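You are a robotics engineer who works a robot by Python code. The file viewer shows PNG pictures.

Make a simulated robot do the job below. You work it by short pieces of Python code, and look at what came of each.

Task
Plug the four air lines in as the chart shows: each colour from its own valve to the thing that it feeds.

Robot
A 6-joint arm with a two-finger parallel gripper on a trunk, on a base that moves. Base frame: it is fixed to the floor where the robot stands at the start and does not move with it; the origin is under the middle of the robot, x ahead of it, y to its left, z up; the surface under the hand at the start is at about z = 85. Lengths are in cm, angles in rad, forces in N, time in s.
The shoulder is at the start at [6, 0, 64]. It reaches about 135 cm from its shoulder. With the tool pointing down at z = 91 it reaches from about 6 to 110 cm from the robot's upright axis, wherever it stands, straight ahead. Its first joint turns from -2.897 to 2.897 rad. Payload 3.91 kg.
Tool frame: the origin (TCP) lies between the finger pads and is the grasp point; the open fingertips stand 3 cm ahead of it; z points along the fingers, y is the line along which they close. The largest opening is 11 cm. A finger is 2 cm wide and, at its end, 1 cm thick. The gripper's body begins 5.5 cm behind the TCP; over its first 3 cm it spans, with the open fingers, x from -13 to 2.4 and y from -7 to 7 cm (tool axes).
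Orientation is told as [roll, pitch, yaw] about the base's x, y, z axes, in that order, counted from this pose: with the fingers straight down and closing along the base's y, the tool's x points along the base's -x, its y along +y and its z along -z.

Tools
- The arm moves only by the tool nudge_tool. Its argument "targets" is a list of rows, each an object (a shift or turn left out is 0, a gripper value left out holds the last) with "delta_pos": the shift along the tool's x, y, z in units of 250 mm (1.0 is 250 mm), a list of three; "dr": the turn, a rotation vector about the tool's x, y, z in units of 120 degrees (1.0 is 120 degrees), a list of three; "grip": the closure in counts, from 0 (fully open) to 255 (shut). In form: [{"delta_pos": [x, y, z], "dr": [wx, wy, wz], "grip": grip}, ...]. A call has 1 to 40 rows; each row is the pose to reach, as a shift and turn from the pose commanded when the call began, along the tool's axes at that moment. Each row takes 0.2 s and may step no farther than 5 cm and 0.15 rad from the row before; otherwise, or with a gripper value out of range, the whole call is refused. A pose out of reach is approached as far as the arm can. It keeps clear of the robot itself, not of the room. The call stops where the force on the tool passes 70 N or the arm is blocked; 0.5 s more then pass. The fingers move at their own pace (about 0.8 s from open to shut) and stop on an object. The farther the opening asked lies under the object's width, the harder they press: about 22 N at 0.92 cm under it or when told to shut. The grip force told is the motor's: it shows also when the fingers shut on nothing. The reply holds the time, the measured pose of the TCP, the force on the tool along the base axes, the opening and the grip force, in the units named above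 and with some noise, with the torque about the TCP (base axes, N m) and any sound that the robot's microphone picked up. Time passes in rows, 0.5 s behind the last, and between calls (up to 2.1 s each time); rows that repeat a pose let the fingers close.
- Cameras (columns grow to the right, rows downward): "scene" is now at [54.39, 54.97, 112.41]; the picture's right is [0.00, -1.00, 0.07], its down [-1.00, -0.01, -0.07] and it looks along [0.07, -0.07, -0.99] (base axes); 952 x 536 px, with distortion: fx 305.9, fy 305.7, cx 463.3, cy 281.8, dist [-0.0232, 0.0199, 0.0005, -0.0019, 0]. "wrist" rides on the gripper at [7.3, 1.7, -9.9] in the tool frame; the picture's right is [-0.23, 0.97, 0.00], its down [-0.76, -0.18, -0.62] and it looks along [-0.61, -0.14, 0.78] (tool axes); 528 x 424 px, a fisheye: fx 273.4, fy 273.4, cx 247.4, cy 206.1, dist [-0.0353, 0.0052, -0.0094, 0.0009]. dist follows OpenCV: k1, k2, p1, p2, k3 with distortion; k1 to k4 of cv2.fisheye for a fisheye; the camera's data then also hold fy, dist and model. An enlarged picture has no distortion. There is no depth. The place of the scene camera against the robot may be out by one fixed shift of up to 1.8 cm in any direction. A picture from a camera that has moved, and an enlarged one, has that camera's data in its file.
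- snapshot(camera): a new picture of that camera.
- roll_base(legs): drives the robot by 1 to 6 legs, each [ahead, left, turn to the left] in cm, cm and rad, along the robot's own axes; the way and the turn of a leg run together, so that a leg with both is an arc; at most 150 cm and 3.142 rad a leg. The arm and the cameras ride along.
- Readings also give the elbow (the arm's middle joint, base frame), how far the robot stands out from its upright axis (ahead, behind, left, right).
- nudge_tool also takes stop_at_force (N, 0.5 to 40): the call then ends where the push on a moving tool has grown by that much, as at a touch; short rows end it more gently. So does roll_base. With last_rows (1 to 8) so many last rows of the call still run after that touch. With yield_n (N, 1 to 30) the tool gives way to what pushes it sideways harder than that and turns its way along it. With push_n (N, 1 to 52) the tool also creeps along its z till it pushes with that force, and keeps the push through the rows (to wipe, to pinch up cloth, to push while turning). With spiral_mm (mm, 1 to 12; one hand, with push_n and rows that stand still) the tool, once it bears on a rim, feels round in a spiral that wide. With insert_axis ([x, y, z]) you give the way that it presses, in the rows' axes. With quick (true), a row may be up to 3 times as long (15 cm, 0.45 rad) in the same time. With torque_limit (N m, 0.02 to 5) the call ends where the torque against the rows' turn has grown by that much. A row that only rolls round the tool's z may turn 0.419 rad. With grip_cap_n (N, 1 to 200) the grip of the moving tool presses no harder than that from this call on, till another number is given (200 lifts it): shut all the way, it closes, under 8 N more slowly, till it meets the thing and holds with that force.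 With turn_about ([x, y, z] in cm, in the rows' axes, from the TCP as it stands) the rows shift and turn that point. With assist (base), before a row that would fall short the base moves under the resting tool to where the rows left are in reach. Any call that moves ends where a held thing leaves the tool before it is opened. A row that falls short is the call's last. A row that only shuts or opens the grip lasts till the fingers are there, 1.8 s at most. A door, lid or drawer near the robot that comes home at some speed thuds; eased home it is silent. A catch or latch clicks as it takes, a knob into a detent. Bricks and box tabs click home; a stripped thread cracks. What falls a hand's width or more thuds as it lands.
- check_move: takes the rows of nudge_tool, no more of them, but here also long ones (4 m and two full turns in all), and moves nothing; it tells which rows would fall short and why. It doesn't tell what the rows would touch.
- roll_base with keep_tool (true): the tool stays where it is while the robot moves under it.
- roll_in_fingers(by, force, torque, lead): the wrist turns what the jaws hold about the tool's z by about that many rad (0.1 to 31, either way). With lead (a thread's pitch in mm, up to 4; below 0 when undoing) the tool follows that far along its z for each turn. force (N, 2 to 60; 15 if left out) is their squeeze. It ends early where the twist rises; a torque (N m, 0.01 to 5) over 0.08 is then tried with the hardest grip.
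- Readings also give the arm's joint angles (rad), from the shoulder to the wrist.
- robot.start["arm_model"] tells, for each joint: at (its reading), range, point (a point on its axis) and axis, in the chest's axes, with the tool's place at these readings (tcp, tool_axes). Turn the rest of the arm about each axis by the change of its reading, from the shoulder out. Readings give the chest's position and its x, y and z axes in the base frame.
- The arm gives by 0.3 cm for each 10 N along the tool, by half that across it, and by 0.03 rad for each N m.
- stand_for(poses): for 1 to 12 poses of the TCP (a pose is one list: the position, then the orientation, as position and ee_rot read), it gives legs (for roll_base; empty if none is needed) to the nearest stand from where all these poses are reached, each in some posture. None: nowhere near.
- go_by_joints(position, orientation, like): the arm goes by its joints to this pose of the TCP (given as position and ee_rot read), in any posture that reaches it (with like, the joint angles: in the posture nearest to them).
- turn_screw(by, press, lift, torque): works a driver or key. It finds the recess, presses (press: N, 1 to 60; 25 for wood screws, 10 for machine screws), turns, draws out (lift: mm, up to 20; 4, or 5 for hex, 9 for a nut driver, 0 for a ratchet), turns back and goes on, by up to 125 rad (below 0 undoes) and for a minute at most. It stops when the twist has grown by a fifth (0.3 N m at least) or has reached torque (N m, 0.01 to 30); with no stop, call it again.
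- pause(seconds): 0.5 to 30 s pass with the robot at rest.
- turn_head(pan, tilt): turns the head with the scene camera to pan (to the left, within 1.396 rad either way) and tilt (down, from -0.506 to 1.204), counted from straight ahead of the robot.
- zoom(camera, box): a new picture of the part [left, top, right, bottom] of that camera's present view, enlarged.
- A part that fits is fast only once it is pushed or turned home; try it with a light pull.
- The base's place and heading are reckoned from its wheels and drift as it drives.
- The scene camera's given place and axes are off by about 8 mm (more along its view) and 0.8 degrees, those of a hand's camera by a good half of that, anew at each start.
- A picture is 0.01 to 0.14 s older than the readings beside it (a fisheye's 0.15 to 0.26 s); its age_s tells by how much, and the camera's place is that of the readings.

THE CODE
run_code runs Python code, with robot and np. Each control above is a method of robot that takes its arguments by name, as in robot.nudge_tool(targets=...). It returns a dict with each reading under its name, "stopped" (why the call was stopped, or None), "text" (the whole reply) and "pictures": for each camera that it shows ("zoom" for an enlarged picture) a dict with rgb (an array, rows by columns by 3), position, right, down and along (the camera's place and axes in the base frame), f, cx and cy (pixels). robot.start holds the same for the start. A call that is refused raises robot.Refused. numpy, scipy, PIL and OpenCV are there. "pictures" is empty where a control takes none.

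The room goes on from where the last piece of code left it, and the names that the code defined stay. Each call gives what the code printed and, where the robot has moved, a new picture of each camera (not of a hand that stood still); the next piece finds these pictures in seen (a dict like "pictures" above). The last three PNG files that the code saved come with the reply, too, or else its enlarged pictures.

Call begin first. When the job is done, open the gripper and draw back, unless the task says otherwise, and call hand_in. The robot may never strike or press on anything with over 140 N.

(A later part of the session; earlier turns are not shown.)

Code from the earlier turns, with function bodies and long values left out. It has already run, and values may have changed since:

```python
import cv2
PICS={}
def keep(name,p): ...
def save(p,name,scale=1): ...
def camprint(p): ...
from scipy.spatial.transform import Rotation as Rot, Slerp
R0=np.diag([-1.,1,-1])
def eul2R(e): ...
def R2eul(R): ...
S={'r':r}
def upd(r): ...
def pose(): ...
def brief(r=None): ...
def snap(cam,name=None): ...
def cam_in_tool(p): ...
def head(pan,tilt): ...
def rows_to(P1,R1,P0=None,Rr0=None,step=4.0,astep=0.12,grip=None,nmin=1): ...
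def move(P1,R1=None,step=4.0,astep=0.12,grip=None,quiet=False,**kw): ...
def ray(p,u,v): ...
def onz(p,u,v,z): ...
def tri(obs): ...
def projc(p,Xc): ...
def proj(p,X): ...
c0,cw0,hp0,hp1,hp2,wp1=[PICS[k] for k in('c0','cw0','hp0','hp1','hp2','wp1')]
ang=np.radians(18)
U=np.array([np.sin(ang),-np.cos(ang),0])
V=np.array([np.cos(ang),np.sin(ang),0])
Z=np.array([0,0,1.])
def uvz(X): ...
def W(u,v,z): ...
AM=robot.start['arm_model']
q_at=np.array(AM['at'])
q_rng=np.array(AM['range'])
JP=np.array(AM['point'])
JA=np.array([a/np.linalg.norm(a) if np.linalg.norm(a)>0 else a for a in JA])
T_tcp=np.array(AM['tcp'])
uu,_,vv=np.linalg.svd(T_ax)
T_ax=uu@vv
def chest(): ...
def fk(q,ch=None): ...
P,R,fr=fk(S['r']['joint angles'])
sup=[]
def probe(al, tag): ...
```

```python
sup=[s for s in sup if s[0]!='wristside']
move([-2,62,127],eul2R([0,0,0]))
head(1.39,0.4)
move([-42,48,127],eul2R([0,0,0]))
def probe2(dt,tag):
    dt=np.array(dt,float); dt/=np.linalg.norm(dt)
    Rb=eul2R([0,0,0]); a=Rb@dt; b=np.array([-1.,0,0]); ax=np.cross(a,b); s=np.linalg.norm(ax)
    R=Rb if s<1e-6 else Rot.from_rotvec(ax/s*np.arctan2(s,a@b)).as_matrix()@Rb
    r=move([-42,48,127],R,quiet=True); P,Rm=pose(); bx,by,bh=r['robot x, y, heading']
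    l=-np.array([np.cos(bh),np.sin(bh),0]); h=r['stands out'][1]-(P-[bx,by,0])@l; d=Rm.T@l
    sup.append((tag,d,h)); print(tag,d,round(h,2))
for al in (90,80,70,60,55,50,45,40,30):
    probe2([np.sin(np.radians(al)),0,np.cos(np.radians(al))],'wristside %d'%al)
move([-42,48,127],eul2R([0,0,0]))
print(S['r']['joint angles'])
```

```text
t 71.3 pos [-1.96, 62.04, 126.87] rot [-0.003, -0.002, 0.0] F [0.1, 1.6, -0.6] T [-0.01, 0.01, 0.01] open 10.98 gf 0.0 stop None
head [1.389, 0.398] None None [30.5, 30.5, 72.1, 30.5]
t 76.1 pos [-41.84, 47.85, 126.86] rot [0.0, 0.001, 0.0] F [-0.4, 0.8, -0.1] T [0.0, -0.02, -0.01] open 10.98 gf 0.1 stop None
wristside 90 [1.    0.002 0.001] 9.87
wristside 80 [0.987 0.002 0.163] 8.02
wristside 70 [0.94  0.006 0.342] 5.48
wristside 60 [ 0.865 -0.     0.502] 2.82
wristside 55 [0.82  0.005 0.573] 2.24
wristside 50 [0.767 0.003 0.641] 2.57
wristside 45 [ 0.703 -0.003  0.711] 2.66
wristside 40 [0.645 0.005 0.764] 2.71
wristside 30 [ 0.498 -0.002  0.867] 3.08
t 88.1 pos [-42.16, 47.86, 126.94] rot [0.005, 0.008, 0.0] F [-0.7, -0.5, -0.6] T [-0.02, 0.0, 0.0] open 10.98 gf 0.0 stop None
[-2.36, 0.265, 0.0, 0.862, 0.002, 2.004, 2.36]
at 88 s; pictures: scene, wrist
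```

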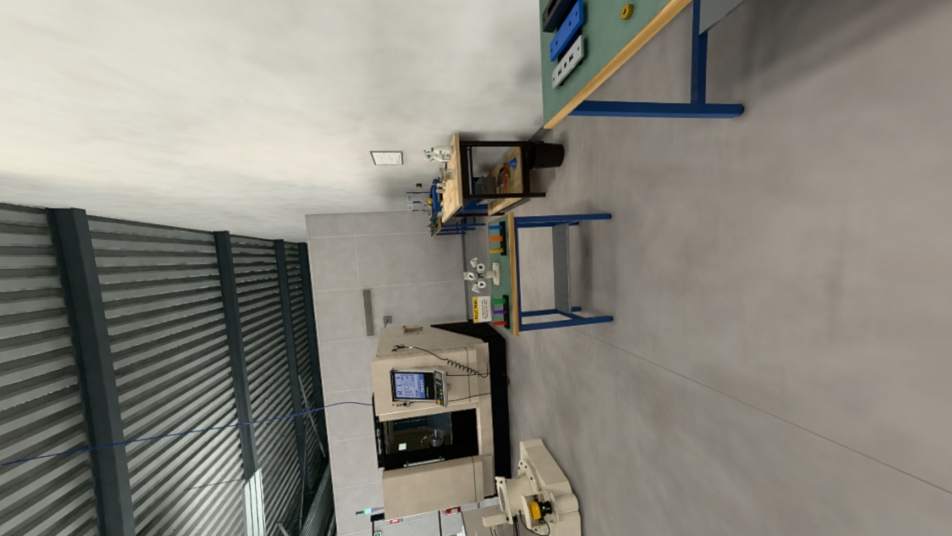

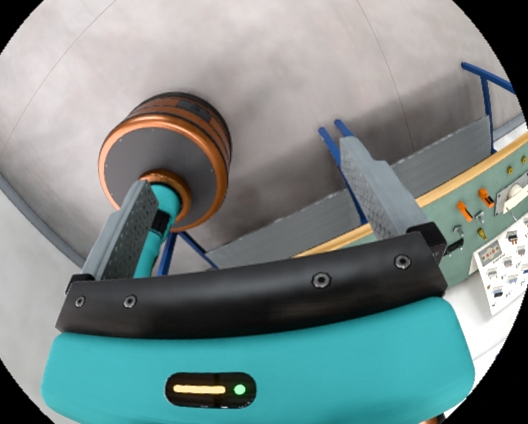

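```python
move([-2,62,127],eul2R([0,0,0]),quiet=True)
head(0,0)
move([42,56,127],eul2R([0,0,0]),quiet=True)
CAL=[]
def calshot(heads=((0,0),),wrist=True):
    upd(robot.pause(seconds=0.5))
    if wrist: CAL.append(('w',snap('wrist')))
    for h in heads:
        if np.abs(np.array(S['r']['head pan, tilt'])-h).max()>0.01: upd(robot.turn_head(pan=h[0],tilt=h[1])); upd(robot.pause(seconds=0.5))
        CAL.append(('s',snap('scene')))
def Rb(yaw,pitch=0,roll=0):  # yaw counted from facing the wall; pitch<0 leans the fingers toward the head side
    return Rot.from_euler('z',ang+yaw).as_matrix()@Rot.from_euler('xy',[roll,pitch]).as_matrix()@R0
for (u,v,z,yaw,pi,ro,hs) in [(-37,64,120,0,0,0,[(0,0),(0,0.4)]),(-20,68,117,0,0.25,0,[(0,0.4),(0.4,0.2),(-0.4,0.2),(0,0)]),
     (-25,72,112,-1.3,0,0,[(0,0),(0,0.4)]),(-40,72,110,-1.57,-0.4,0,[(0,0.4),(0,0)])]:
    move(W(u,v,z),Rb(yaw,pi,ro)); calshot(hs); print(S['r']['joint angles'],S['r']['elbow'])
save(CAL[-1][1],'a'); save(CAL[3][1],'b',2)
```

```text
head [0.002, 0.0] None None [30.5, 30.5, 69.3, 30.5]
t 97.6 pos [49.47, 54.95, 120.07] rot [0.005, 0.001, 0.315] F [0.2, 0.3, -0.2] T [-0.04, 0.03, 0.02] open 10.98 gf 0.0 stop None
[-0.902, 0.237, 0.0, 1.038, 0.002, 1.859, 0.588] [17.37, 14.53, 120.48]
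t 101.6 pos [58.31, 39.94, 116.82] rot [0.006, 0.237, 0.316] F [0.8, -0.5, -0.3] T [-0.03, -0.01, -0.02] open 10.98 gf 0.2 stop None
[-0.63, 0.22, 0.0, 1.134, 0.086, 2.007, 0.344] [20.05, 10.4, 120.6]
t 110.5 pos [60.83, 45.88, 112.3] rot [-0.017, 0.0, -0.988] F [-0.6, -1.3, 0.9] T [0.01, 0.0, -0.03] open 10.98 gf 0.2 stop None
[-0.696, 0.229, 0.0, 1.197, 0.002, 1.73, 1.686] [19.64, 11.29, 120.96]
t 114.3 pos [56.13, 60.38, 109.81] rot [0.007, -0.4, -1.261] F [0.0, 0.9, 0.1] T [0.01, 0.01, 0.03] open 10.98 gf 0.1 stop None
[-0.962, 0.431, 0.0, 0.981, -0.347, 1.95, 2.126] [22.45, 23.68, 115.77]
at 117 s; pictures: scene, wrist, a.png, b.png
```

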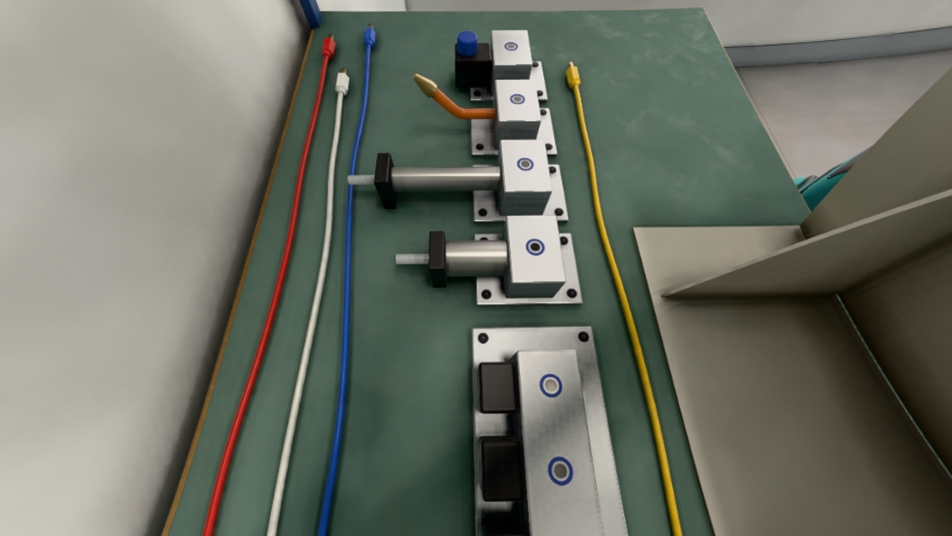

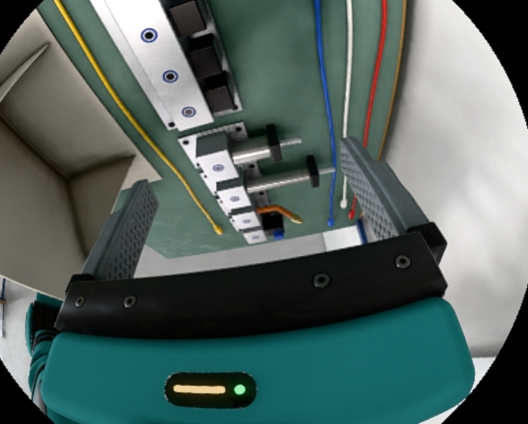

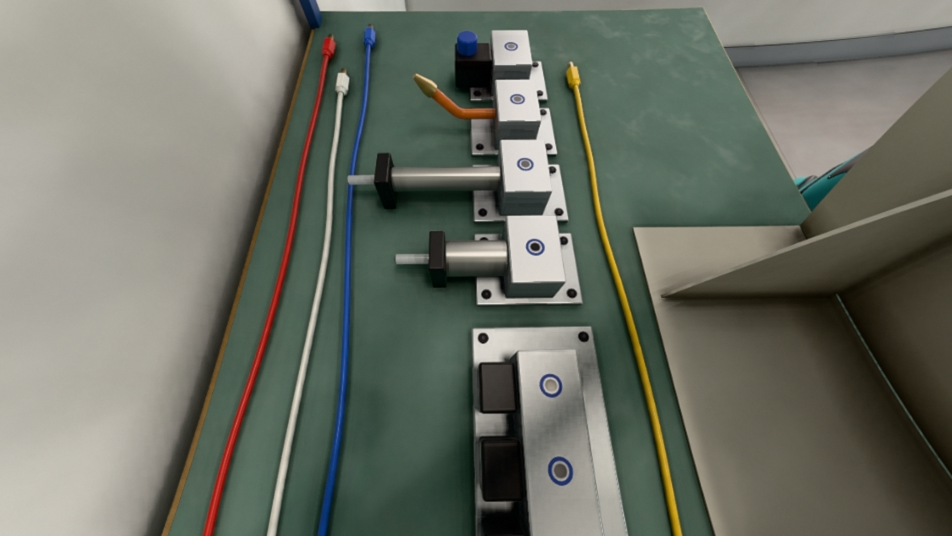

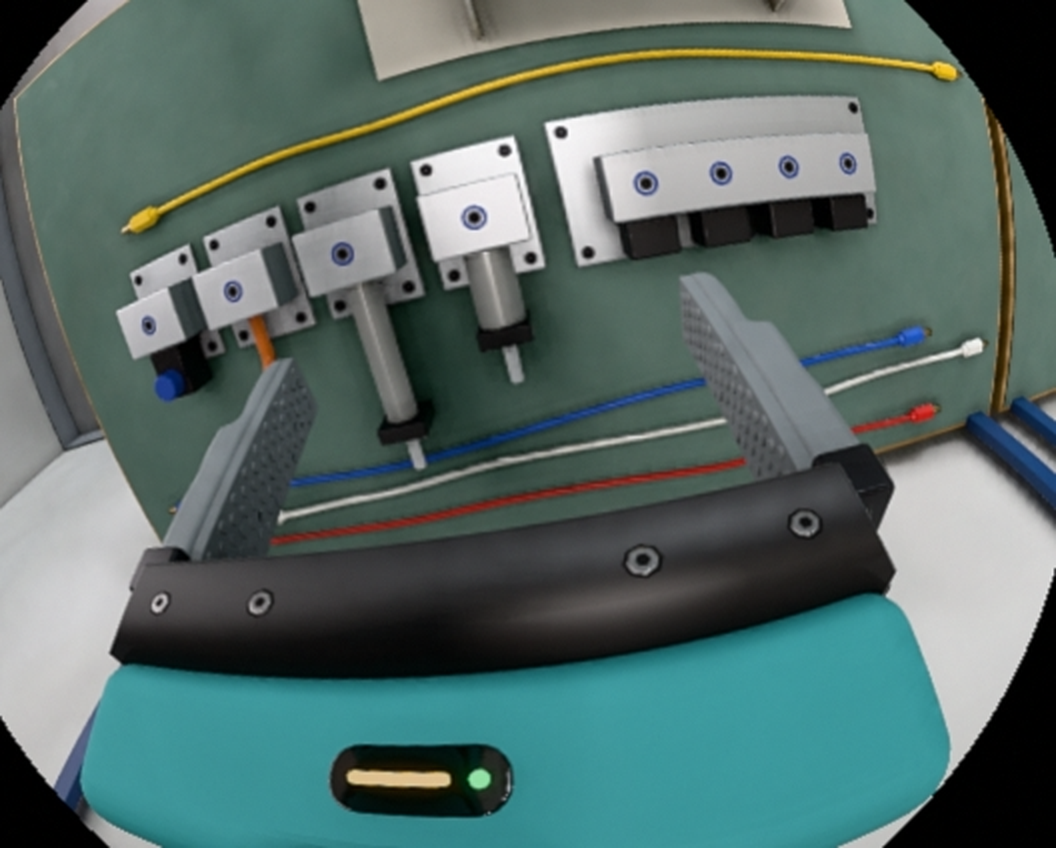

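```python
from scipy.optimize import least_squares
from scipy import ndimage as ndi
PORT0=np.array([W(u,66.3,89) for u in(-46.6,-40.4,-34.2,-28,-15.5,-6.3,3,12.2)])
def rings(p):
    im=p['rgb'].astype(float); b=im[...,2]-0.5*(im[...,0]+im[...,1])
    lum=im.mean(2)
    m=(b>18)&(b>0.14*lum)
    lab,n=ndi.label(m,np.ones((3,3))); out=[]
    for i,sl in enumerate(ndi.find_objects(lab)):
        h,w=sl[0].stop-sl[0].start,sl[1].stop-sl[1].start
        if min(h,w)<5 or max(h,w)>130: continue
        if sl[0].start==0 or sl[1].start==0 or sl[0].stop==m.shape[0] or sl[1].stop==m.shape[1]: continue
        c=lab[sl]==i+1; f=ndi.binary_fill_holes(c)
        if f.sum()-c.sum()<0.12*f.sum(): continue
        ys,xs=np.nonzero(f); cx,cy=xs.mean()+sl[1].start,ys.mean()+sl[0].start
        C=np.cov(np.c_[xs,ys].T); 
        if abs(4*np.pi*np.sqrt(np.linalg.det(C))/f.sum()-1)>0.12: continue
        # refine: ridge of blueness along rays
        L=np.linalg.cholesky(C)*2; pts=[]
        for it in range(2):
            pts=[]
            for t in np.linspace(0,2*np.pi,48,endpoint=False):
                d=L@[np.cos(t),np.sin(t)]; s=np.linspace(0.4,1.35,40)
                v=ndi.map_coordinates(b,[cy+s*d[1],cx+s*d[0]],order=1); v=np.clip(v-0.4*v.max(),0,None)
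                if v.sum()>0: ss=(s*v).sum()/v.sum(); pts.append([cx+ss*d[0],cy+ss*d[1]])
            e=cv2.fitEllipse(np.array(pts,np.float32)); cx,cy=e[0]
        out.append((cx,cy,max(e[1]),min(e[1])))
    return np.array(out).reshape(-1,4)
for k in('hp0','hp1','c0','c1','c2','c3'): CAL.append(('s',PICS[k]))
CAL.append(('w',PICS['wp1']))
for k in('s0','w0'):
    p=PICS[k]; p['tcp']=np.array(robot.start['position']); p['R']=eul2R(robot.start['ee_rot']); p['head']=[-0.077,-0.072]; CAL.append((k[0],p))
def camax(p): return np.c_[p['right'],p['down'],p['along']]
def corr(p,kind,x):
    q=dict(p); A=camax(p); a,_,b=np.linalg.svd(A); A=a@b
    if kind=='s':
        q['position']=p['position']+A@x[0:3]+p['R']@x[12:15]+x[15:18]; A2=A@Rot.from_rotvec(x[3:6]).as_matrix()
    else:
        q['position']=p['position']+A@x[6:9]; A2=A@Rot.from_rotvec(x[9:12]).as_matrix()
    q['right'],q['down'],q['along']=A2.T
    return q
XC=np.zeros(18); PORT=PORT0.copy()
def match(tol):
    obs=[]
    for ci,(k,p) in enumerate(CAL):
        if 'rings' not in p: p['rings']=rings(p)
        if len(p['rings'])==0: continue
        q=corr(p,k,XC); pr=proj(q,PORT); dep=np.linalg.norm(PORT-q['position'],axis=1)
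        for rg in p['rings']:
            d=np.linalg.norm(pr-rg[:2],axis=1)*dep/p['f']; j=d.argmin()
            if d[j]<tol: obs.append((ci,j,rg[0],rg[1]))
    return obs
def bundle(obs,verbose=True):
    global XC,PORT,DP
    n=len(CAL); byc={}
    for o in obs: byc.setdefault(o[0],[]).append(o)
    def res(x):
        X=x[18:42].reshape(8,3); dp=x[42:].reshape(n,6); out=[]
        for ci,oo in byc.items():
            k,p=CAL[ci]; q=corr(p,k,x[:18]); q['position']=q['position']+dp[ci,:3]
            A=Rot.from_rotvec(dp[ci,3:]).as_matrix()@camax(q); q['right'],q['down'],q['along']=A.T
            out.append(((proj(q,X[[o[1] for o in oo]])-np.array([o[2:] for o in oo]))/0.25).ravel())
        out.append(x[:18]/np.array([.8]*3+[.015]*3+[.5]*3+[.01]*3+[1]*3+[1]*3))
        out.append((dp/np.array([.06]*3+[.002]*3)).ravel())
        return np.concatenate(out)
    s=least_squares(res,np.r_[XC,PORT.ravel(),np.zeros(6*n)],loss='soft_l1',x_scale='jac',max_nfev=25)
    XC=s.x[:18]; PORT=s.x[18:42].reshape(8,3); DP=s.x[42:].reshape(n,6)
    sd=np.sqrt(np.diag(np.linalg.inv(s.jac.T@s.jac)))
    if verbose:
        print('n',len(obs),'rms px',np.sqrt(np.mean(s.fun[:2*len(obs)]**2))*.25); print(XC.reshape(6,3)); print('sd',sd[:18]); print(uvz(PORT)); print('dp rms',np.sqrt((DP**2).mean(0)))
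obs=match(3.0); bundle(obs,False); obs=match(1.2); bundle(obs)
print([(k,sum(o[0]==i for o in obs)) for i,(k,p) in enumerate(CAL)])
```

```text
n 103 rms px 0.04032024409709509
[[-0.087  0.783  0.121]
 [-0.014  0.006 -0.003]
 [-0.747  0.375  0.718]
 [ 0.003  0.006  0.002]
 [ 0.267  0.03   0.076]
 [ 0.708 -0.182 -0.198]]
sd [0.101 0.117 0.072 0.002 0.001 0.001 0.423 0.383 0.546 0.007 0.003 0.003 0.161 0.206 0.216 0.337 0.454 0.547]
[[-46.641  65.235  89.321]
 [-40.83   65.317  89.327]
 [-35.025  65.398  89.336]
 [-29.228  65.475  89.333]
 [-16.923  65.637  89.318]
 [ -6.935  65.774  89.324]
 [  3.074  65.903  89.308]
 [ 13.091  66.042  89.297]]
dp rms [0.079 0.067 0.033 0.001 0.001 0.   ]
[('w', 6), ('s', 7), ('s', 6), ('w', 8), ('s', 7), ('s', 5), ('s', 4), ('s', 7), ('w', 0), ('s', 3), ('s', 5), ('w', 0), ('s', 0), ('s', 0), ('s', 8), ('s', 3), ('s', 8), ('s', 1), ('s', 2), ('s', 7), ('w', 5), ('s', 7), ('w', 4)]
at 117 s; pictures: none, as the robot has not moved
```

```python
d=PORT[7]-PORT[0]; ang=np.arctan2(d[0],-d[1]); print(np.degrees(ang))
U=np.array([np.sin(ang),-np.cos(ang),0]); V=np.array([np.cos(ang),np.sin(ang),0])
print(uvz(PORT))
def C(p): return corr(p,'w' if p.get('model')=='fisheye' or p.get('kind')=='w' else 's',XC)
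c0,cw0,hp0,hp1,hp2,wp1,c1,c2,c3,s0=[C(PICS[k]) for k in('c0','cw0','hp0','hp1','hp2','wp1','c1','c2','c3','s0')]
a13=C(CAL[13][1]); w3=C(CAL[3][1])
for nm,o in dict(chTL=[(c0,310,329),(cw0,353,235),(c2,764,312)],chTR=[(c0,825,174),(wp1,18,193),(c1,425,247)],chBL=[(c0,421,503),(cw0,282,88)],chBR=[(c0,708,389),(cw0,128,186)],
   baseL=[(hp0,367,437),(w3,425,13.5)],baseR=[(hp0,687,330),(a13,634,227),(s0,724,379)],gusR=[(hp0,627,360),(a13,663,297),(s0,650,420)],
   yelL=[(c0,279,367),(hp0,239,456),(hp1,539,430)],whL=[(c0,260,209),(hp0,145,222),(hp1,477,237)],blL=[(c0,321,206),(hp0,241,216),(hp1,542,226)],redL=[(c0,300,173),(hp0,192,151),(hp1,507,178)],
   yelR=[(hp0,923,231),(a13,571,62)],whR=[(c0,649,103),(a13,345,69)],blR=[(c0,695,102),(a13,371,24)],redR=[(c0,669,88),(a13,331,34)],
   nozzle=[(c0,652,119),(hp0,823,49),(a13,415,75)],knob=[(c0,708,137),(hp0,936,80),(a13,466,37)],rod=[(hp0,661,50),(a13,348,180)],
   signL0=[(c3,347,222),(c2,376,114),(hp2,480,139)],signL1=[(c3,337,156),(c2,289,66),(hp2,359,130)],signR0=[(c3,866,222),(c1,553,62)],
   postL=[(c3,386,379),(c0,266,174),(hp0,137,147)],postR=[(c3,755,374),(c0,674,80),(a13,311,28)],
   benchFR=[(a13,703,8),(c1,476,361),(c0,951,327)]).items():
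    X,e=tri(o); print(nm,uvz(X),e)
for nm,(p,u,v) in dict(back1=(hp0,135,137),back2=(hp0,560,2),back3=(a13,163,535),front1=(c0,400,517),front2=(c0,800,363),left=(hp0,160,300),right=(a13,500,10),gusL=(hp0,435,425)).items(): print(nm,uvz(onz(p,u,v,84.8)))
```

```text
18.77334324676697
[[-45.756  65.859  89.321]
 [-39.945  65.862  89.327]
 [-34.139  65.865  89.336]
 [-28.342  65.863  89.333]
 [-16.036  65.859  89.318]
 [ -6.046  65.862  89.324]
 [  3.963  65.856  89.308]
 [ 13.981  65.859  89.297]]
chTL [-52.961  48.775 111.113] [0.09, 0.06, 0.1]
chTR [-11.537  48.798 110.917] [0.2, 0.08, 0.14]
chBL [-53.112  33.736  84.326] [0.0, 0.0]
chBR [-11.547  33.558  85.343] [0.06, 0.06]
baseL [-52.993  52.976  84.579] [0.04, 0.04]
baseR [-10.604  52.615  83.825] [0.05, 0.14, 0.15]
gusR [-19.328  51.671  84.127] [0.11, 0.19, 0.09]
yelL [-67.989  55.997  84.934] [0.06, 0.18, 0.17]
whL [-69.272  86.302  84.836] [0.23, 0.13, 0.11]
blL [-58.5    83.442  84.689] [0.07, 0.14, 0.07]
redL [-61.182  92.458  85.068] [0.06, 0.07, 0.03]
yelR [20.687 55.225 82.815] [0.01, 0.01]
whR [16.886 90.101 84.224] [0.12, 0.12]
blR [27.378 87.151 84.288] [0.31, 0.31]
redR [23.96  92.885 84.756] [0.29, 0.29]
nozzle [ 4.766 77.993 91.44 ] [0.02, 0.11, 0.09]
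knob [14.205 71.866 90.046] [0.27, 0.44, 0.29]
rod [ 5.972 92.205 73.062] [0.09, 0.09]
signL0 [-70.555  94.602 124.256] [0.18, 0.18, 0.17]
signL1 [-70.85   94.676 136.055] [0.16, 0.16, 0.02]
signR0 [ 20.52   86.953 125.548] [0.41, 0.41]
postL [-67.549  95.174  84.367] [0.19, 0.2, 0.08]
postR [31.984 98.91  81.327] [0.18, 0.09, 0.26]
benchFR [33.99  30.066 82.043] [0.79, 0.66, 1.44]
back1 [-67.026  96.116  84.8  ]
back2 [-13.789  95.718  84.8  ]
back3 [-38.58   96.305  84.8  ]
front1 [-55.77   33.287  84.8  ]
front2 [ 3.677 32.359 84.8  ]
left [-71.003  76.976  84.8  ]
right [30.736 66.195 84.8  ]
gusL [-44.495  51.845  84.8  ]
at 117 s; pictures: none, as the robot has not moved
```

```python
def jointpts(q,ch=None):
    P,R,fr=fk(q,ch); return np.array([f[0]@JP[i]+f[1] for i,f in enumerate(fr)]),P,R
move(W(-35,70,116),Rb(-1.57,0,0))
head(-1.39,-0.3); p=C(snap('scene','arm1'))
J,P,R=jointpts(S['r']['joint angles']); print(uvz(J))
im=p['rgb'].copy()
for a,b in[(1,3),(3,4),(4,5)]:
    X=J[a]+np.linspace(0,1,30)[:,None]*(J[b]-J[a]); X=X[(X-p['position'])@p['along']>3]
    for x,y in proj(p,X): 
        if abs(x)<2000 and abs(y)<2000: cv2.circle(im,(int(x),int(y)),2,(255,0,0),-1)
print(proj(p,J[:5]), np.linalg.norm(J-p['position'],axis=1), (J-p['position'])@p['along'])
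save(im,'a')
```

```text
t 118.1 pos [55.04, 55.45, 116.19] rot [-0.004, 0.0, -1.241] F [-0.4, -0.2, 1.0] T [0.0, 0.02, -0.01] open 10.98 gf 0.1 stop None
head [-1.388, -0.3] None None [62.1, 30.5, 65.4, 30.5]
[[  1.917   5.709  48.991]
 [  1.916   5.729  63.991]
 [ -0.627  10.2    81.012]
 [ -8.761  24.491 119.388]
 [-16.633  38.293 128.074]
 [-34.53   69.679 136.992]
 [-34.55   69.66  129.992]]
[[170.407 267.658]
 [226.994 264.089]
 [277.666 263.916]
 [452.692 270.089]
 [532.295 308.018]] [97.642 86.137 70.662 38.234 22.107 19.519 16.997] [ 70.516  68.033  60.293  38.183  21.488 -14.697 -13.535]
at 120 s; pictures: scene, wrist, a.png
```

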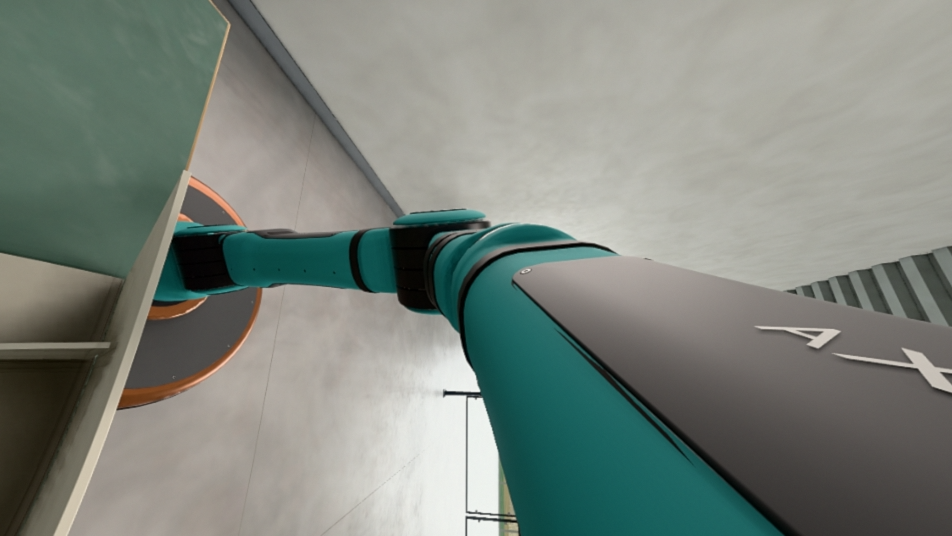

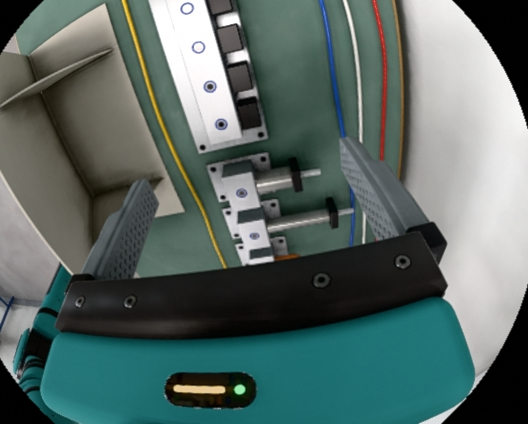

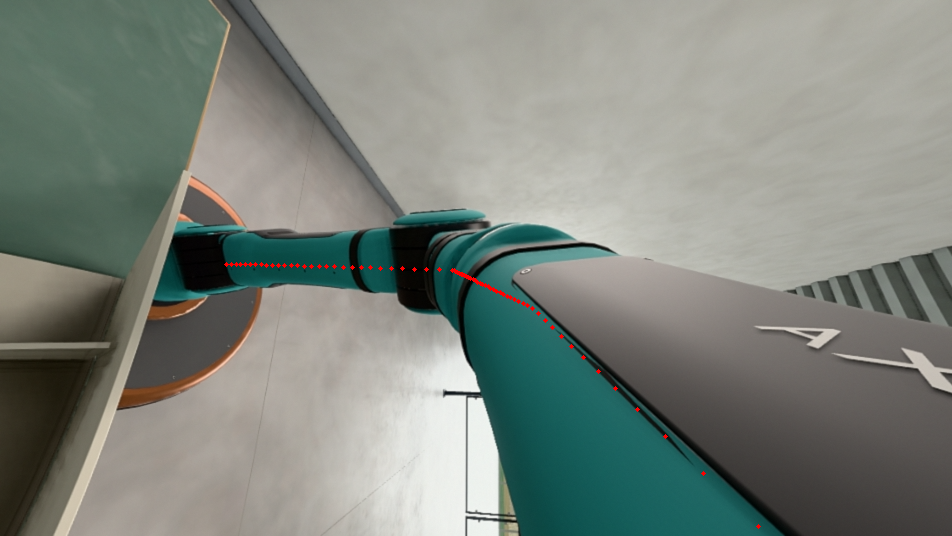

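```python
ZB=84.3
def rod(a,t):
    x,y,z=a; c,s=np.cos(t),np.sin(t); C_=1-c
    return np.array([[c+x*x*C_,x*y*C_-z*s,x*z*C_+y*s],[y*x*C_+z*s,c+y*y*C_,y*z*C_-x*s],[z*x*C_-y*s,z*y*C_+x*s,c+z*z*C_]])
def fkf(q,ch):
    c,A=ch; R=A; t=c; pts=np.zeros((7,3)); ax=np.zeros((7,3))
    for i in range(7):
        pts[i]=R@JP[i]+t; ax[i]=R@JA[i]
        if i!=2:
            Ri=rod(JA[i],q[i]-q_at[i]); t=t+R@(JP[i]-Ri@JP[i]); R=R@Ri
    return R@T_tcp+t,R@T_ax,pts,ax
IDX=[0,1,3,4,5,6]
def ik(P,R,q0,ch,it=40):
    q=np.array(q0,float)
    for _ in range(it):
        p,r,pts,ax=fkf(q,ch); E=R@r.T; w=0.5*np.array([E[2,1]-E[1,2],E[0,2]-E[2,0],E[1,0]-E[0,1]])
        if np.trace(E)<1.5: w=Rot.from_matrix(E).as_rotvec()
        e=np.r_[(P-p)/30,w]
        if np.abs(e).max()<2e-4: return q,True
        Jm=np.r_[np.cross(ax[IDX],p-pts[IDX]).T/30,ax[IDX].T]
        dq=Jm.T@np.linalg.solve(Jm@Jm.T+1e-4*np.eye(6),e); m=np.abs(dq).max()
        q[IDX]+=dq*min(1,0.4/m)
    return q,False
def jmargin(q): return min(np.min((q-q_rng[:,0])[IDX]),np.min((q_rng[:,1]-q)[IDX]))
def sdbox(X,lo,hi):
    lo=np.array(lo,float);hi=np.array(hi,float); d=np.abs(X-(lo+hi)/2)-(hi-lo)/2
    return np.linalg.norm(np.maximum(d,0),axis=1)+np.minimum(d.max(1),0)
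OBS={'bench':([-200,32.3,79],[31.5,98,ZB]),'wall':([-300,97.5,0],[300,120,300]),'postL':([-79,94.5,80],[-67,98,136]),'postR':([26.5,94.5,80],[31.5,98,136]),
 'sign':([-200,94.2,123.8],[32,98,136.5]),'valves':([-49,63,80],[-25,72,89.4]),'devs':([-19.7,63,80],[17.7,69,89.4]),'cyl1':([-18.5,69,80],[-13.5,79,89.4]),'cyl2':([-8.5,69,80],[-3.5,85,89.4]),
 'nozzle':([2.5,69,80],[6,79,92]),'knob':([11.5,69,80],[16.5,74.5,91.3]),'chbase':([-53.3,33,80],[-11.2,53.2,ZB+0.5])}
ca=np.arctan2(15.2,26.8); cl=np.hypot(15.2,26.8)
def sdall(Xw):
    X=uvz(Xw); out={k:sdbox(X,*b) for k,b in OBS.items()}
    dv,dz=X[:,1]-33.6,X[:,2]-ZB
    Y=np.c_[X[:,0],dv*np.cos(ca)-dz*np.sin(ca),dv*np.sin(ca)+dz*np.cos(ca)]
    out['chart']=sdbox(Y,[-53.3,-0.3,0],[-11.2,0.8,cl+0.2])
    for nm,ug in(('gusL',-44.7),('gusR',-19.6)):
        h=((X[:,1]-52)*0.87+(X[:,2]-ZB)*0.49)
        out[nm]=np.maximum(np.maximum(sdbox(X,[ug-.5,34,80],[ug+.5,52,102]),h),-Y[:,1])
    return out
def boxpts(lo,hi,n=(3,5,3)): return np.array(np.meshgrid(*[np.linspace(a,b,k) for a,b,k in zip(lo,hi,n)])).reshape(3,-1).T
def handpts(hd,op):
    pan,tilt=hd
    Rh=rod([1,0,0],-pan)@rod([0,1,0],tilt)
    H=boxpts([-1.7,-3.3,0],[1.7,3.3,8.8],(2,3,4))@Rh.T+[-10.95,0,-13]
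    B=boxpts([-2.4,-7,-13],[2.4,7,-5.5]); Wc=np.r_[boxpts([5,-1.3,-13],[9.9,4.7,-11],(2,3,2)),boxpts([5,-1.3,-9],[8,4.7,-8.3],(2,3,1))]
    F=np.r_[boxpts([-1,op/2,-5],[1,op/2+1,3.05],(2,2,5)),boxpts([-1,-op/2-1,-5],[1,-op/2,3.05],(2,2,5))]
    return {'head':H,'body':B,'wcam':Wc,'fing':F}
def clear(q,ch,hd=None,op=None,P=None,R=None,skip=()):
    p,r,J,ax=fkf(q,ch); hd=S['r']['head pan, tilt'] if hd is None else hd; op=S['r']['opening'] if op is None else op
    if P is None: P,R=p,r
    fdir=ax[4]; e0=J[4]-fdir*((J[4]-J[3])@fdir)
    seg=lambda a,b,n:a+np.linspace(0,1,n)[:,None]*(b-a)
    parts=[('upper',seg(J[1],J[3],16),6.3),('elbow',np.r_[seg(J[3],e0,2),seg(J[3],J[4],4)[:2]],7.3),('fore',seg(e0,J[5],20),5.6),('wrist',seg(J[5],P-R[:,2]*14,3),5.8)]
    parts+=[(k,v@R.T+P,0) for k,v in handpts(hd,op).items() if k not in skip]
    X=np.concatenate([a[1] for a in parts]); rad=np.concatenate([np.full(len(a[1]),a[2]) for a in parts]); nm=sum([[a[0]]*len(a[1]) for a in parts],[])
    best=(1e9,'','')
    for k,d in sdall(X).items():
        d=d-rad; i=d.argmin()
        if d[i]<best[0]: best=(round(float(d[i]),2),nm[i],k)
    return best
def interp(P0,R0_,P1,R1,s):
    w=Rot.from_matrix(R0_.T@R1).as_rotvec(); return P0+(P1-P0)*s, R0_@Rot.from_rotvec(w*s).as_matrix()
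def checkpath(way,q=None,ch=None,start=None,**kw):
    ch=ch or chest(); q=np.array(S['r']['joint angles'] if q is None else q,float); P0,Ra=start or pose(); worst=(1e9,); jm=9; ok=True
    for P1,R1 in way:
        n=int(max(1,np.linalg.norm(P1-P0)/2.5,np.linalg.norm(Rot.from_matrix(Ra.T@R1).as_rotvec())/0.1))
        for i in range(1,n+1):
            P,R=interp(P0,Ra,P1,R1,i/n); q,o=ik(P,R,q,ch); ok&=o; jm=min(jm,jmargin(q)); c=clear(q,ch,P=P,R=R,**kw)
            if c[0]<worst[0]: worst=c
        P0,Ra=P1,R1
    return ok,round(jm,2),worst,q
def go(P,R=None,minclear=2.0,skip=(),**kw):
    if R is None: R=pose()[1]
    P=np.array(P,float); ok,jm,w,q=checkpath([(P,R)],skip=skip)
    if not ok or jm<0.02 or w[0]<minclear: raise Exception(('unsafe',ok,jm,w,q))
    if not kw.get('quiet'): print('clear',w,'jm',jm)
    return move(P,R,**kw)
print(clear(S['r']['joint angles'],chest()))
head(0,0)
go(W(5,60,116),Rb(-1.57)); calshot([(0,0)])
go(W(7,57,98),Rb(-1.57)); calshot([(0,0)])
p=C(CAL[-1][1]); c=proj(p,W(19,55.8,85))[0]; print(c)
robot.zoom(camera='scene',box=[int(c[0]-110),int(c[1]-80),int(c[0]+110),int(c[1]+80)]);
```

```text
(12.36, 'upper', 'bench')
head [0.002, 0.0] None None [62.4, 30.5, 65.4, 30.5]
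clear (7.85, 'fing', 'chart') jm 0.21
t 124.8 pos [58.43, 14.7, 115.94] rot [0.002, 0.002, -1.241] F [0.0, -0.1, -0.1] T [0.01, -0.02, -0.03] open 10.98 gf 0.0 stop None
clear (5.55, 'fing', 'devs') jm 0.33
t 127.4 pos [56.01, 11.41, 98.11] rot [0.001, 0.001, -1.246] F [-0.3, -0.4, 0.1] T [-0.03, -0.04, -0.01] open 10.98 gf 0.0 stop None
[501.361 243.932]
at 128 s; pictures: scene, wrist, 137_zoom.png
```

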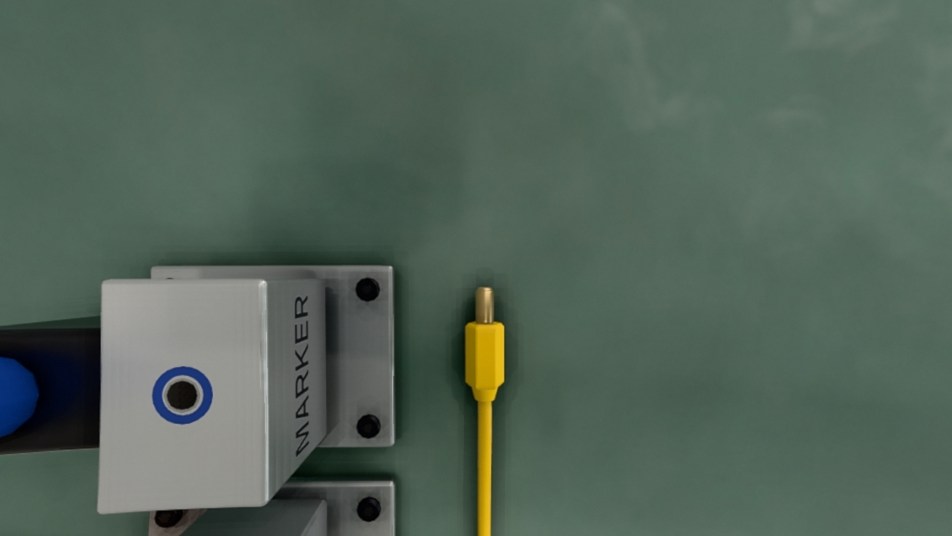

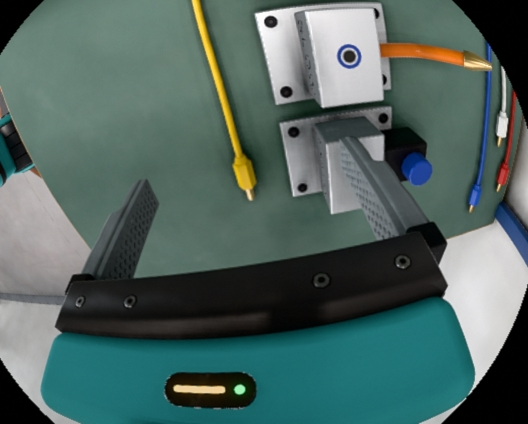

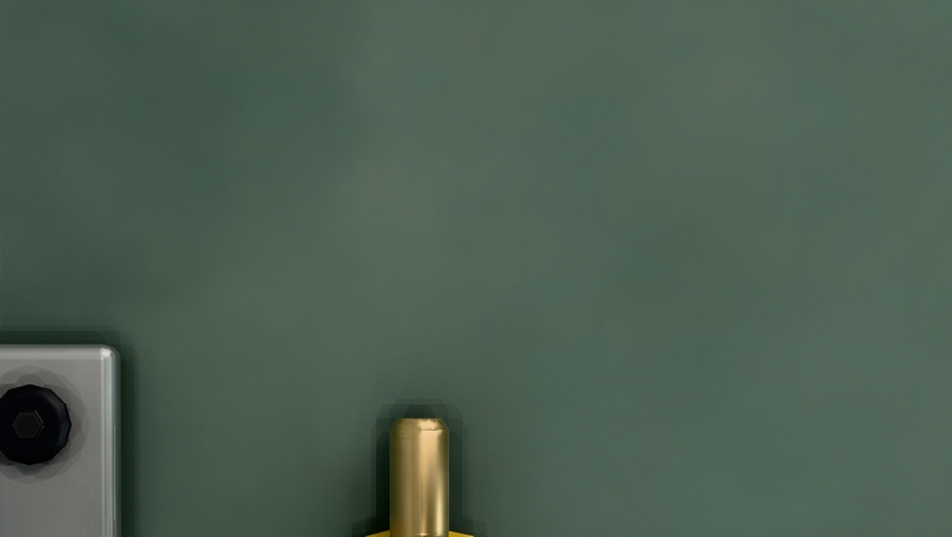

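```python
def zoom(cam,box,name=None,show=True):
    z=robot.zoom(camera=cam,box=[int(round(b)) for b in box])['pictures']['zoom']; z['tcp'],z['R']=pose(); z['kind']=cam[0]; z['head']=S['r']['head pan, tilt']
    if name: PICS[name]=z
    return z
z1=zoom('scene',[390,275,580,415],'y1'); print({k:v for k,v in z1.items() if k not in('rgb','R')})
head(0,0.4)
go(W(21,56,95),Rb(-1.57,-0.0)); calshot([(0,0.4)])
p=C(CAL[-1][1]); c=proj(p,W(14.5,56.3,85))[0]; print(c)
z2=zoom('scene',[c[0]-100,c[1]-70,c[0]+100,c[1]+70],'y2')
```

```text
{'position': array([59.67,  1.1 , 99.18]), 'right': array([-0.948, -0.317, -0.002]), 'down': array([-0.317,  0.948,  0.002]), 'along': array([ 0.001,  0.002, -1.   ]), 'f': 1164.3, 'cx': 391.6, 'cy': 26.1, 'age_s': 0.029, 'tcp': array([56.19, 11.51, 97.98]), 'kind': 's', 'head': [0.002, 0.0]}
head [0.002, 0.4] None None [63.2, 30.5, 30.5, 30.5]
clear (3.16, 'fing', 'devs') jm 0.62
t 130.6 pos [59.86, -1.56, 94.89] rot [0.001, -0.001, -1.239] F [0.4, 0.1, 0.1] T [-0.03, -0.04, 0.03] open 10.98 gf 0.1 stop None
[473.175 414.046]
at 131 s; pictures: scene, wrist, 139_zoom.png, 145_zoom.png
```

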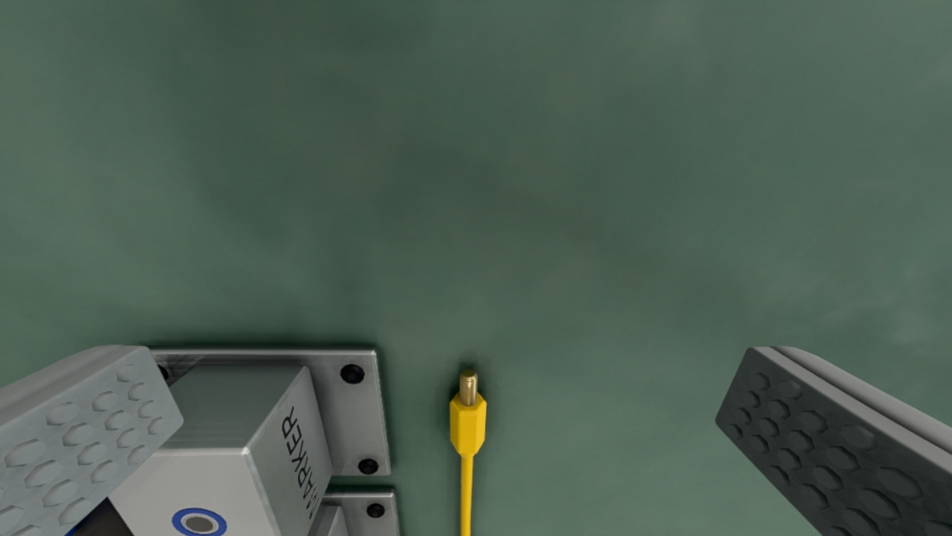

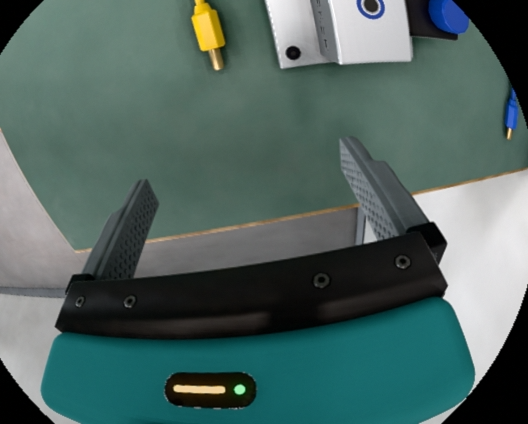

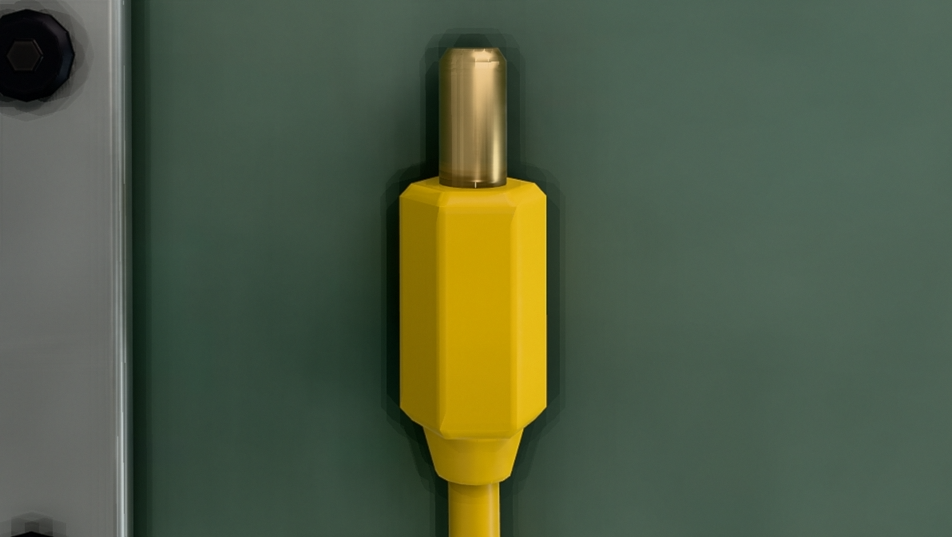

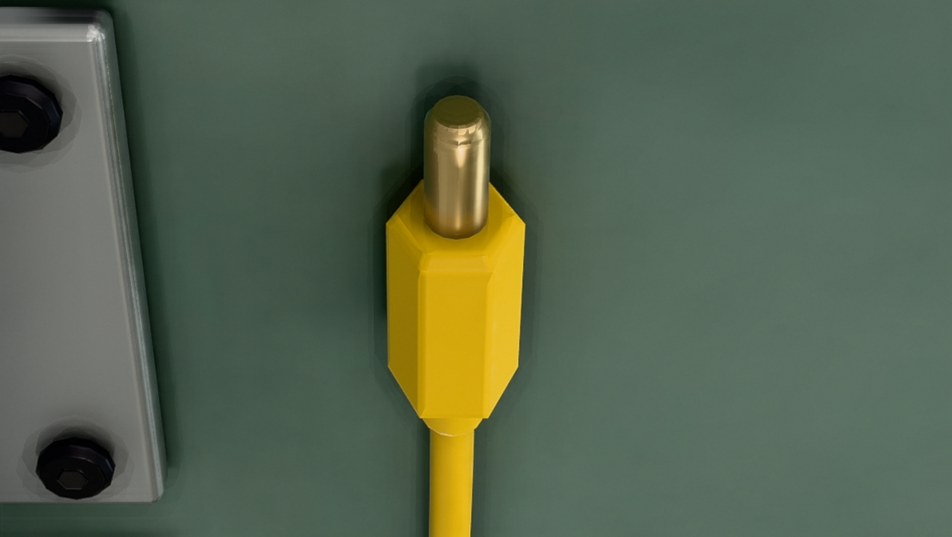

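```python
y1,y2=C(PICS['y1']),C(PICS['y2'])
for nm,a,b in[('tip',(473,48),(458,110)),('FL',(400,196),(386,223)),('FR',(546,196),(525,223)),('BL',(400,406),(388,367)),('BR',(547,405),(518,366))]:
    X,e=tri([(y1,*a),(y2,*b)]); print(nm,uvz(X),e)
def intool(p):
    q=dict(C(p)); P,R=p['tcp'],p['R']
    if q.get('kind','w' if q.get('model')=='fisheye' else 's')=='s': q['position']=q['position']
    q['position']=R.T@(q['position']-P)
    for k in('right','down','along'): q[k]=R.T@q[k]
    return q
def ony(p,u,v,y):
    o,d=ray(p,u,v); return o+d*(y-o[1])/d[1]
ps=intool(CAL[-1][1]); pw=intool(CAL[-2][1]); print(ps['position'],pw['position'])
for u,v,y in[(148,347,5.49),(184,422,5.49),(747,348,-5.49),(715,421,-5.49)]: print(ony(ps,u,v,y))
za=zoom('wrist',[110,160,190,230],'fa'); zb=zoom('wrist',[310,120,390,190],'fb')
obs=match(1.2); bundle(obs)
```

```text
tip [17.034 56.558 85.015] [0.0, 0.0]
FL [15.285 57.427 85.047] [0.0, 0.0]
FR [15.278 55.693 85.029] [0.0, 0.0]
BL [12.803 57.425 85.091] [0.0, 0.0]
BR [12.802 55.688 85.069] [0.0, 0.0]
[-5.645  0.734 -1.129] [ 6.506  0.835 -9.742]
[-2.833  5.49   2.758]
[-1.289  5.49   2.737]
[-1.698 -5.49   4.305]
[ 0.436 -5.49   4.268]
n 126 rms px 0.029176534596901598
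[[ 0.053  0.87   0.147]
 [-0.011  0.007 -0.004]
 [-0.032  0.109 -0.089]
 [ 0.005  0.004  0.001]
 [ 0.004  0.073 -0.026]
 [-0.278  0.489  0.248]]
sd [0.07  0.08  0.056 0.001 0.001 0.001 0.284 0.324 0.353 0.006 0.003 0.002 0.081 0.093 0.155 0.251 0.301 0.378]
[[-46.584  65.393  89.834]
 [-40.778  65.396  89.838]
 [-34.974  65.398  89.842]
 [-29.174  65.399  89.842]
 [-16.865  65.4    89.836]
 [ -6.866  65.405  89.843]
 [  3.142  65.405  89.839]
 [ 13.147  65.408  89.844]]
dp rms [0.005 0.009 0.009 0.    0.    0.   ]
at 131 s; pictures: 147_zoom.png, 148_zoom.png
```

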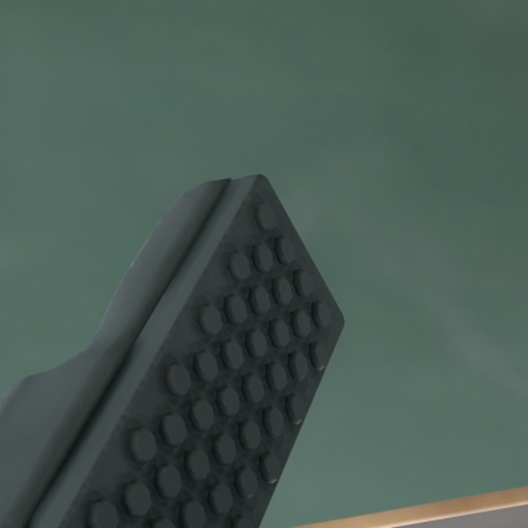

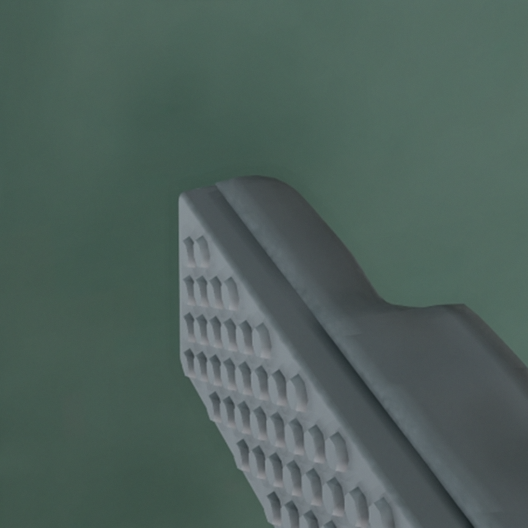

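```python
FT_s=CAL[-1][1]
go(W(12,57,112),Rb(-1.57))
head(0,0)
go(W(8,62,112),Rb(0.0)); calshot([(0,0)])
go(W(6,66,108),Rb(1.57)); calshot([(0,0)])
go(W(4,66,102),Rb(1.57,0.6)); calshot([(0,0)])
go(W(0,66,102),Rb(1.57,-0.5)); calshot([(0,0),(0,0.4)])
obs=match(1.5); bundle(obs,False); bundle(obs)
def ftcheck():
    ps=intool(FT_s)
    for u,v,y in[(148,347,5.49),(184,422,5.49),(747,348,-5.49),(715,421,-5.49)]: print('s',ony(ps,u,v,y))
    fa,fb=intool(PICS['fa']),intool(PICS['fb'])
    for p,u,v,y in[(fa,262,172,-5.49),(fa,346,321,-5.49),(fb,179,193,5.49),(fb,180,364,5.49)]: print('w',ony(p,u,v,y))
    for a,b in[((148,347),(fb,180,364)),((184,422),(fb,179,193)),((747,348),(fa,346,321)),((715,421),(fa,262,172))]: print(tri([(ps,*a),b]))
ftcheck()
```

```text
clear (4.93, 'fing', 'devs') jm 0.36
t 132.8 pos [57.94, 6.8, 112.05] rot [0.001, 0.003, -1.248] F [0.0, -0.2, -0.4] T [0.01, 0.03, 0.01] open 10.98 gf 0.0 stop None
head [0.002, 0.002] None None [65.2, 30.5, 30.5, 30.5]
clear (17.08, 'fing', 'chart') jm 0.36
t 137.4 pos [61.13, 12.43, 111.95] rot [-0.001, 0.003, 0.331] F [-0.3, -0.3, 0.5] T [0.0, -0.06, 0.02] open 10.98 gf 0.0 stop None
clear (12.95, 'fing', 'nozzle') jm 0.36
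t 141.3 pos [64.42, 15.48, 108.08] rot [-0.001, 0.003, 1.899] F [0.4, 0.3, -0.2] T [0.0, -0.04, -0.01] open 10.98 gf 0.1 stop None
clear (6.34, 'fore', 'chart') jm 0.45
t 143.9 pos [63.86, 17.66, 102.29] rot [0.002, 0.594, 1.895] F [0.1, -0.3, 0.6] T [0.0, -0.01, -0.02] open 10.98 gf 0.0 stop None
clear (6.92, 'fing', 'nozzle') jm 0.49
t 147.1 pos [62.46, 21.27, 101.86] rot [-0.001, -0.494, 1.9] F [0.5, 0.3, -0.1] T [0.01, 0.0, -0.04] open 10.98 gf 0.1 stop None
n 166 rms px 0.03609796421195437
[[ 0.047  0.867  0.147]
 [-0.011  0.007 -0.003]
 [ 0.256 -0.089 -0.539]
 [ 0.003  0.004  0.001]
 [-0.003  0.064  0.01 ]
 [-0.618  0.849  0.552]]
sd [0.069 0.071 0.053 0.001 0.001 0.001 0.06  0.106 0.087 0.002 0.002 0.001 0.07  0.075 0.08  0.039 0.038 0.123]
[[-47.02   65.198  90.106]
 [-41.214  65.2    90.11 ]
 [-35.411  65.201  90.117]
 [-29.612  65.2    90.116]
 [-17.308  65.197  90.115]
 [ -7.306  65.196  90.117]
 [  2.696  65.194  90.118]
 [ 12.7    65.193  90.124]]
dp rms [0.015 0.014 0.012 0.    0.    0.   ]
s [-1.02   5.49   2.773]
s [0.854 5.49  2.752]
s [-1.135 -5.49   2.591]
s [ 0.649 -5.49   2.565]
w [ 0.794 -5.49   2.477]
w [-1.163 -5.49   2.494]
w [1.013 5.49  2.022]
w [-0.874  5.49   2.042]
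(array([-1.138,  5.522,  2.632]), [0.15, 0.15])
(array([0.767, 5.554, 2.669]), [0.13, 0.13])
(array([-1.168, -5.479,  2.538]), [0.03, 0.03])
(array([ 0.721, -5.57 ,  2.627]), [0.01, 0.01])
at 149 s; pictures: scene, wrist
```

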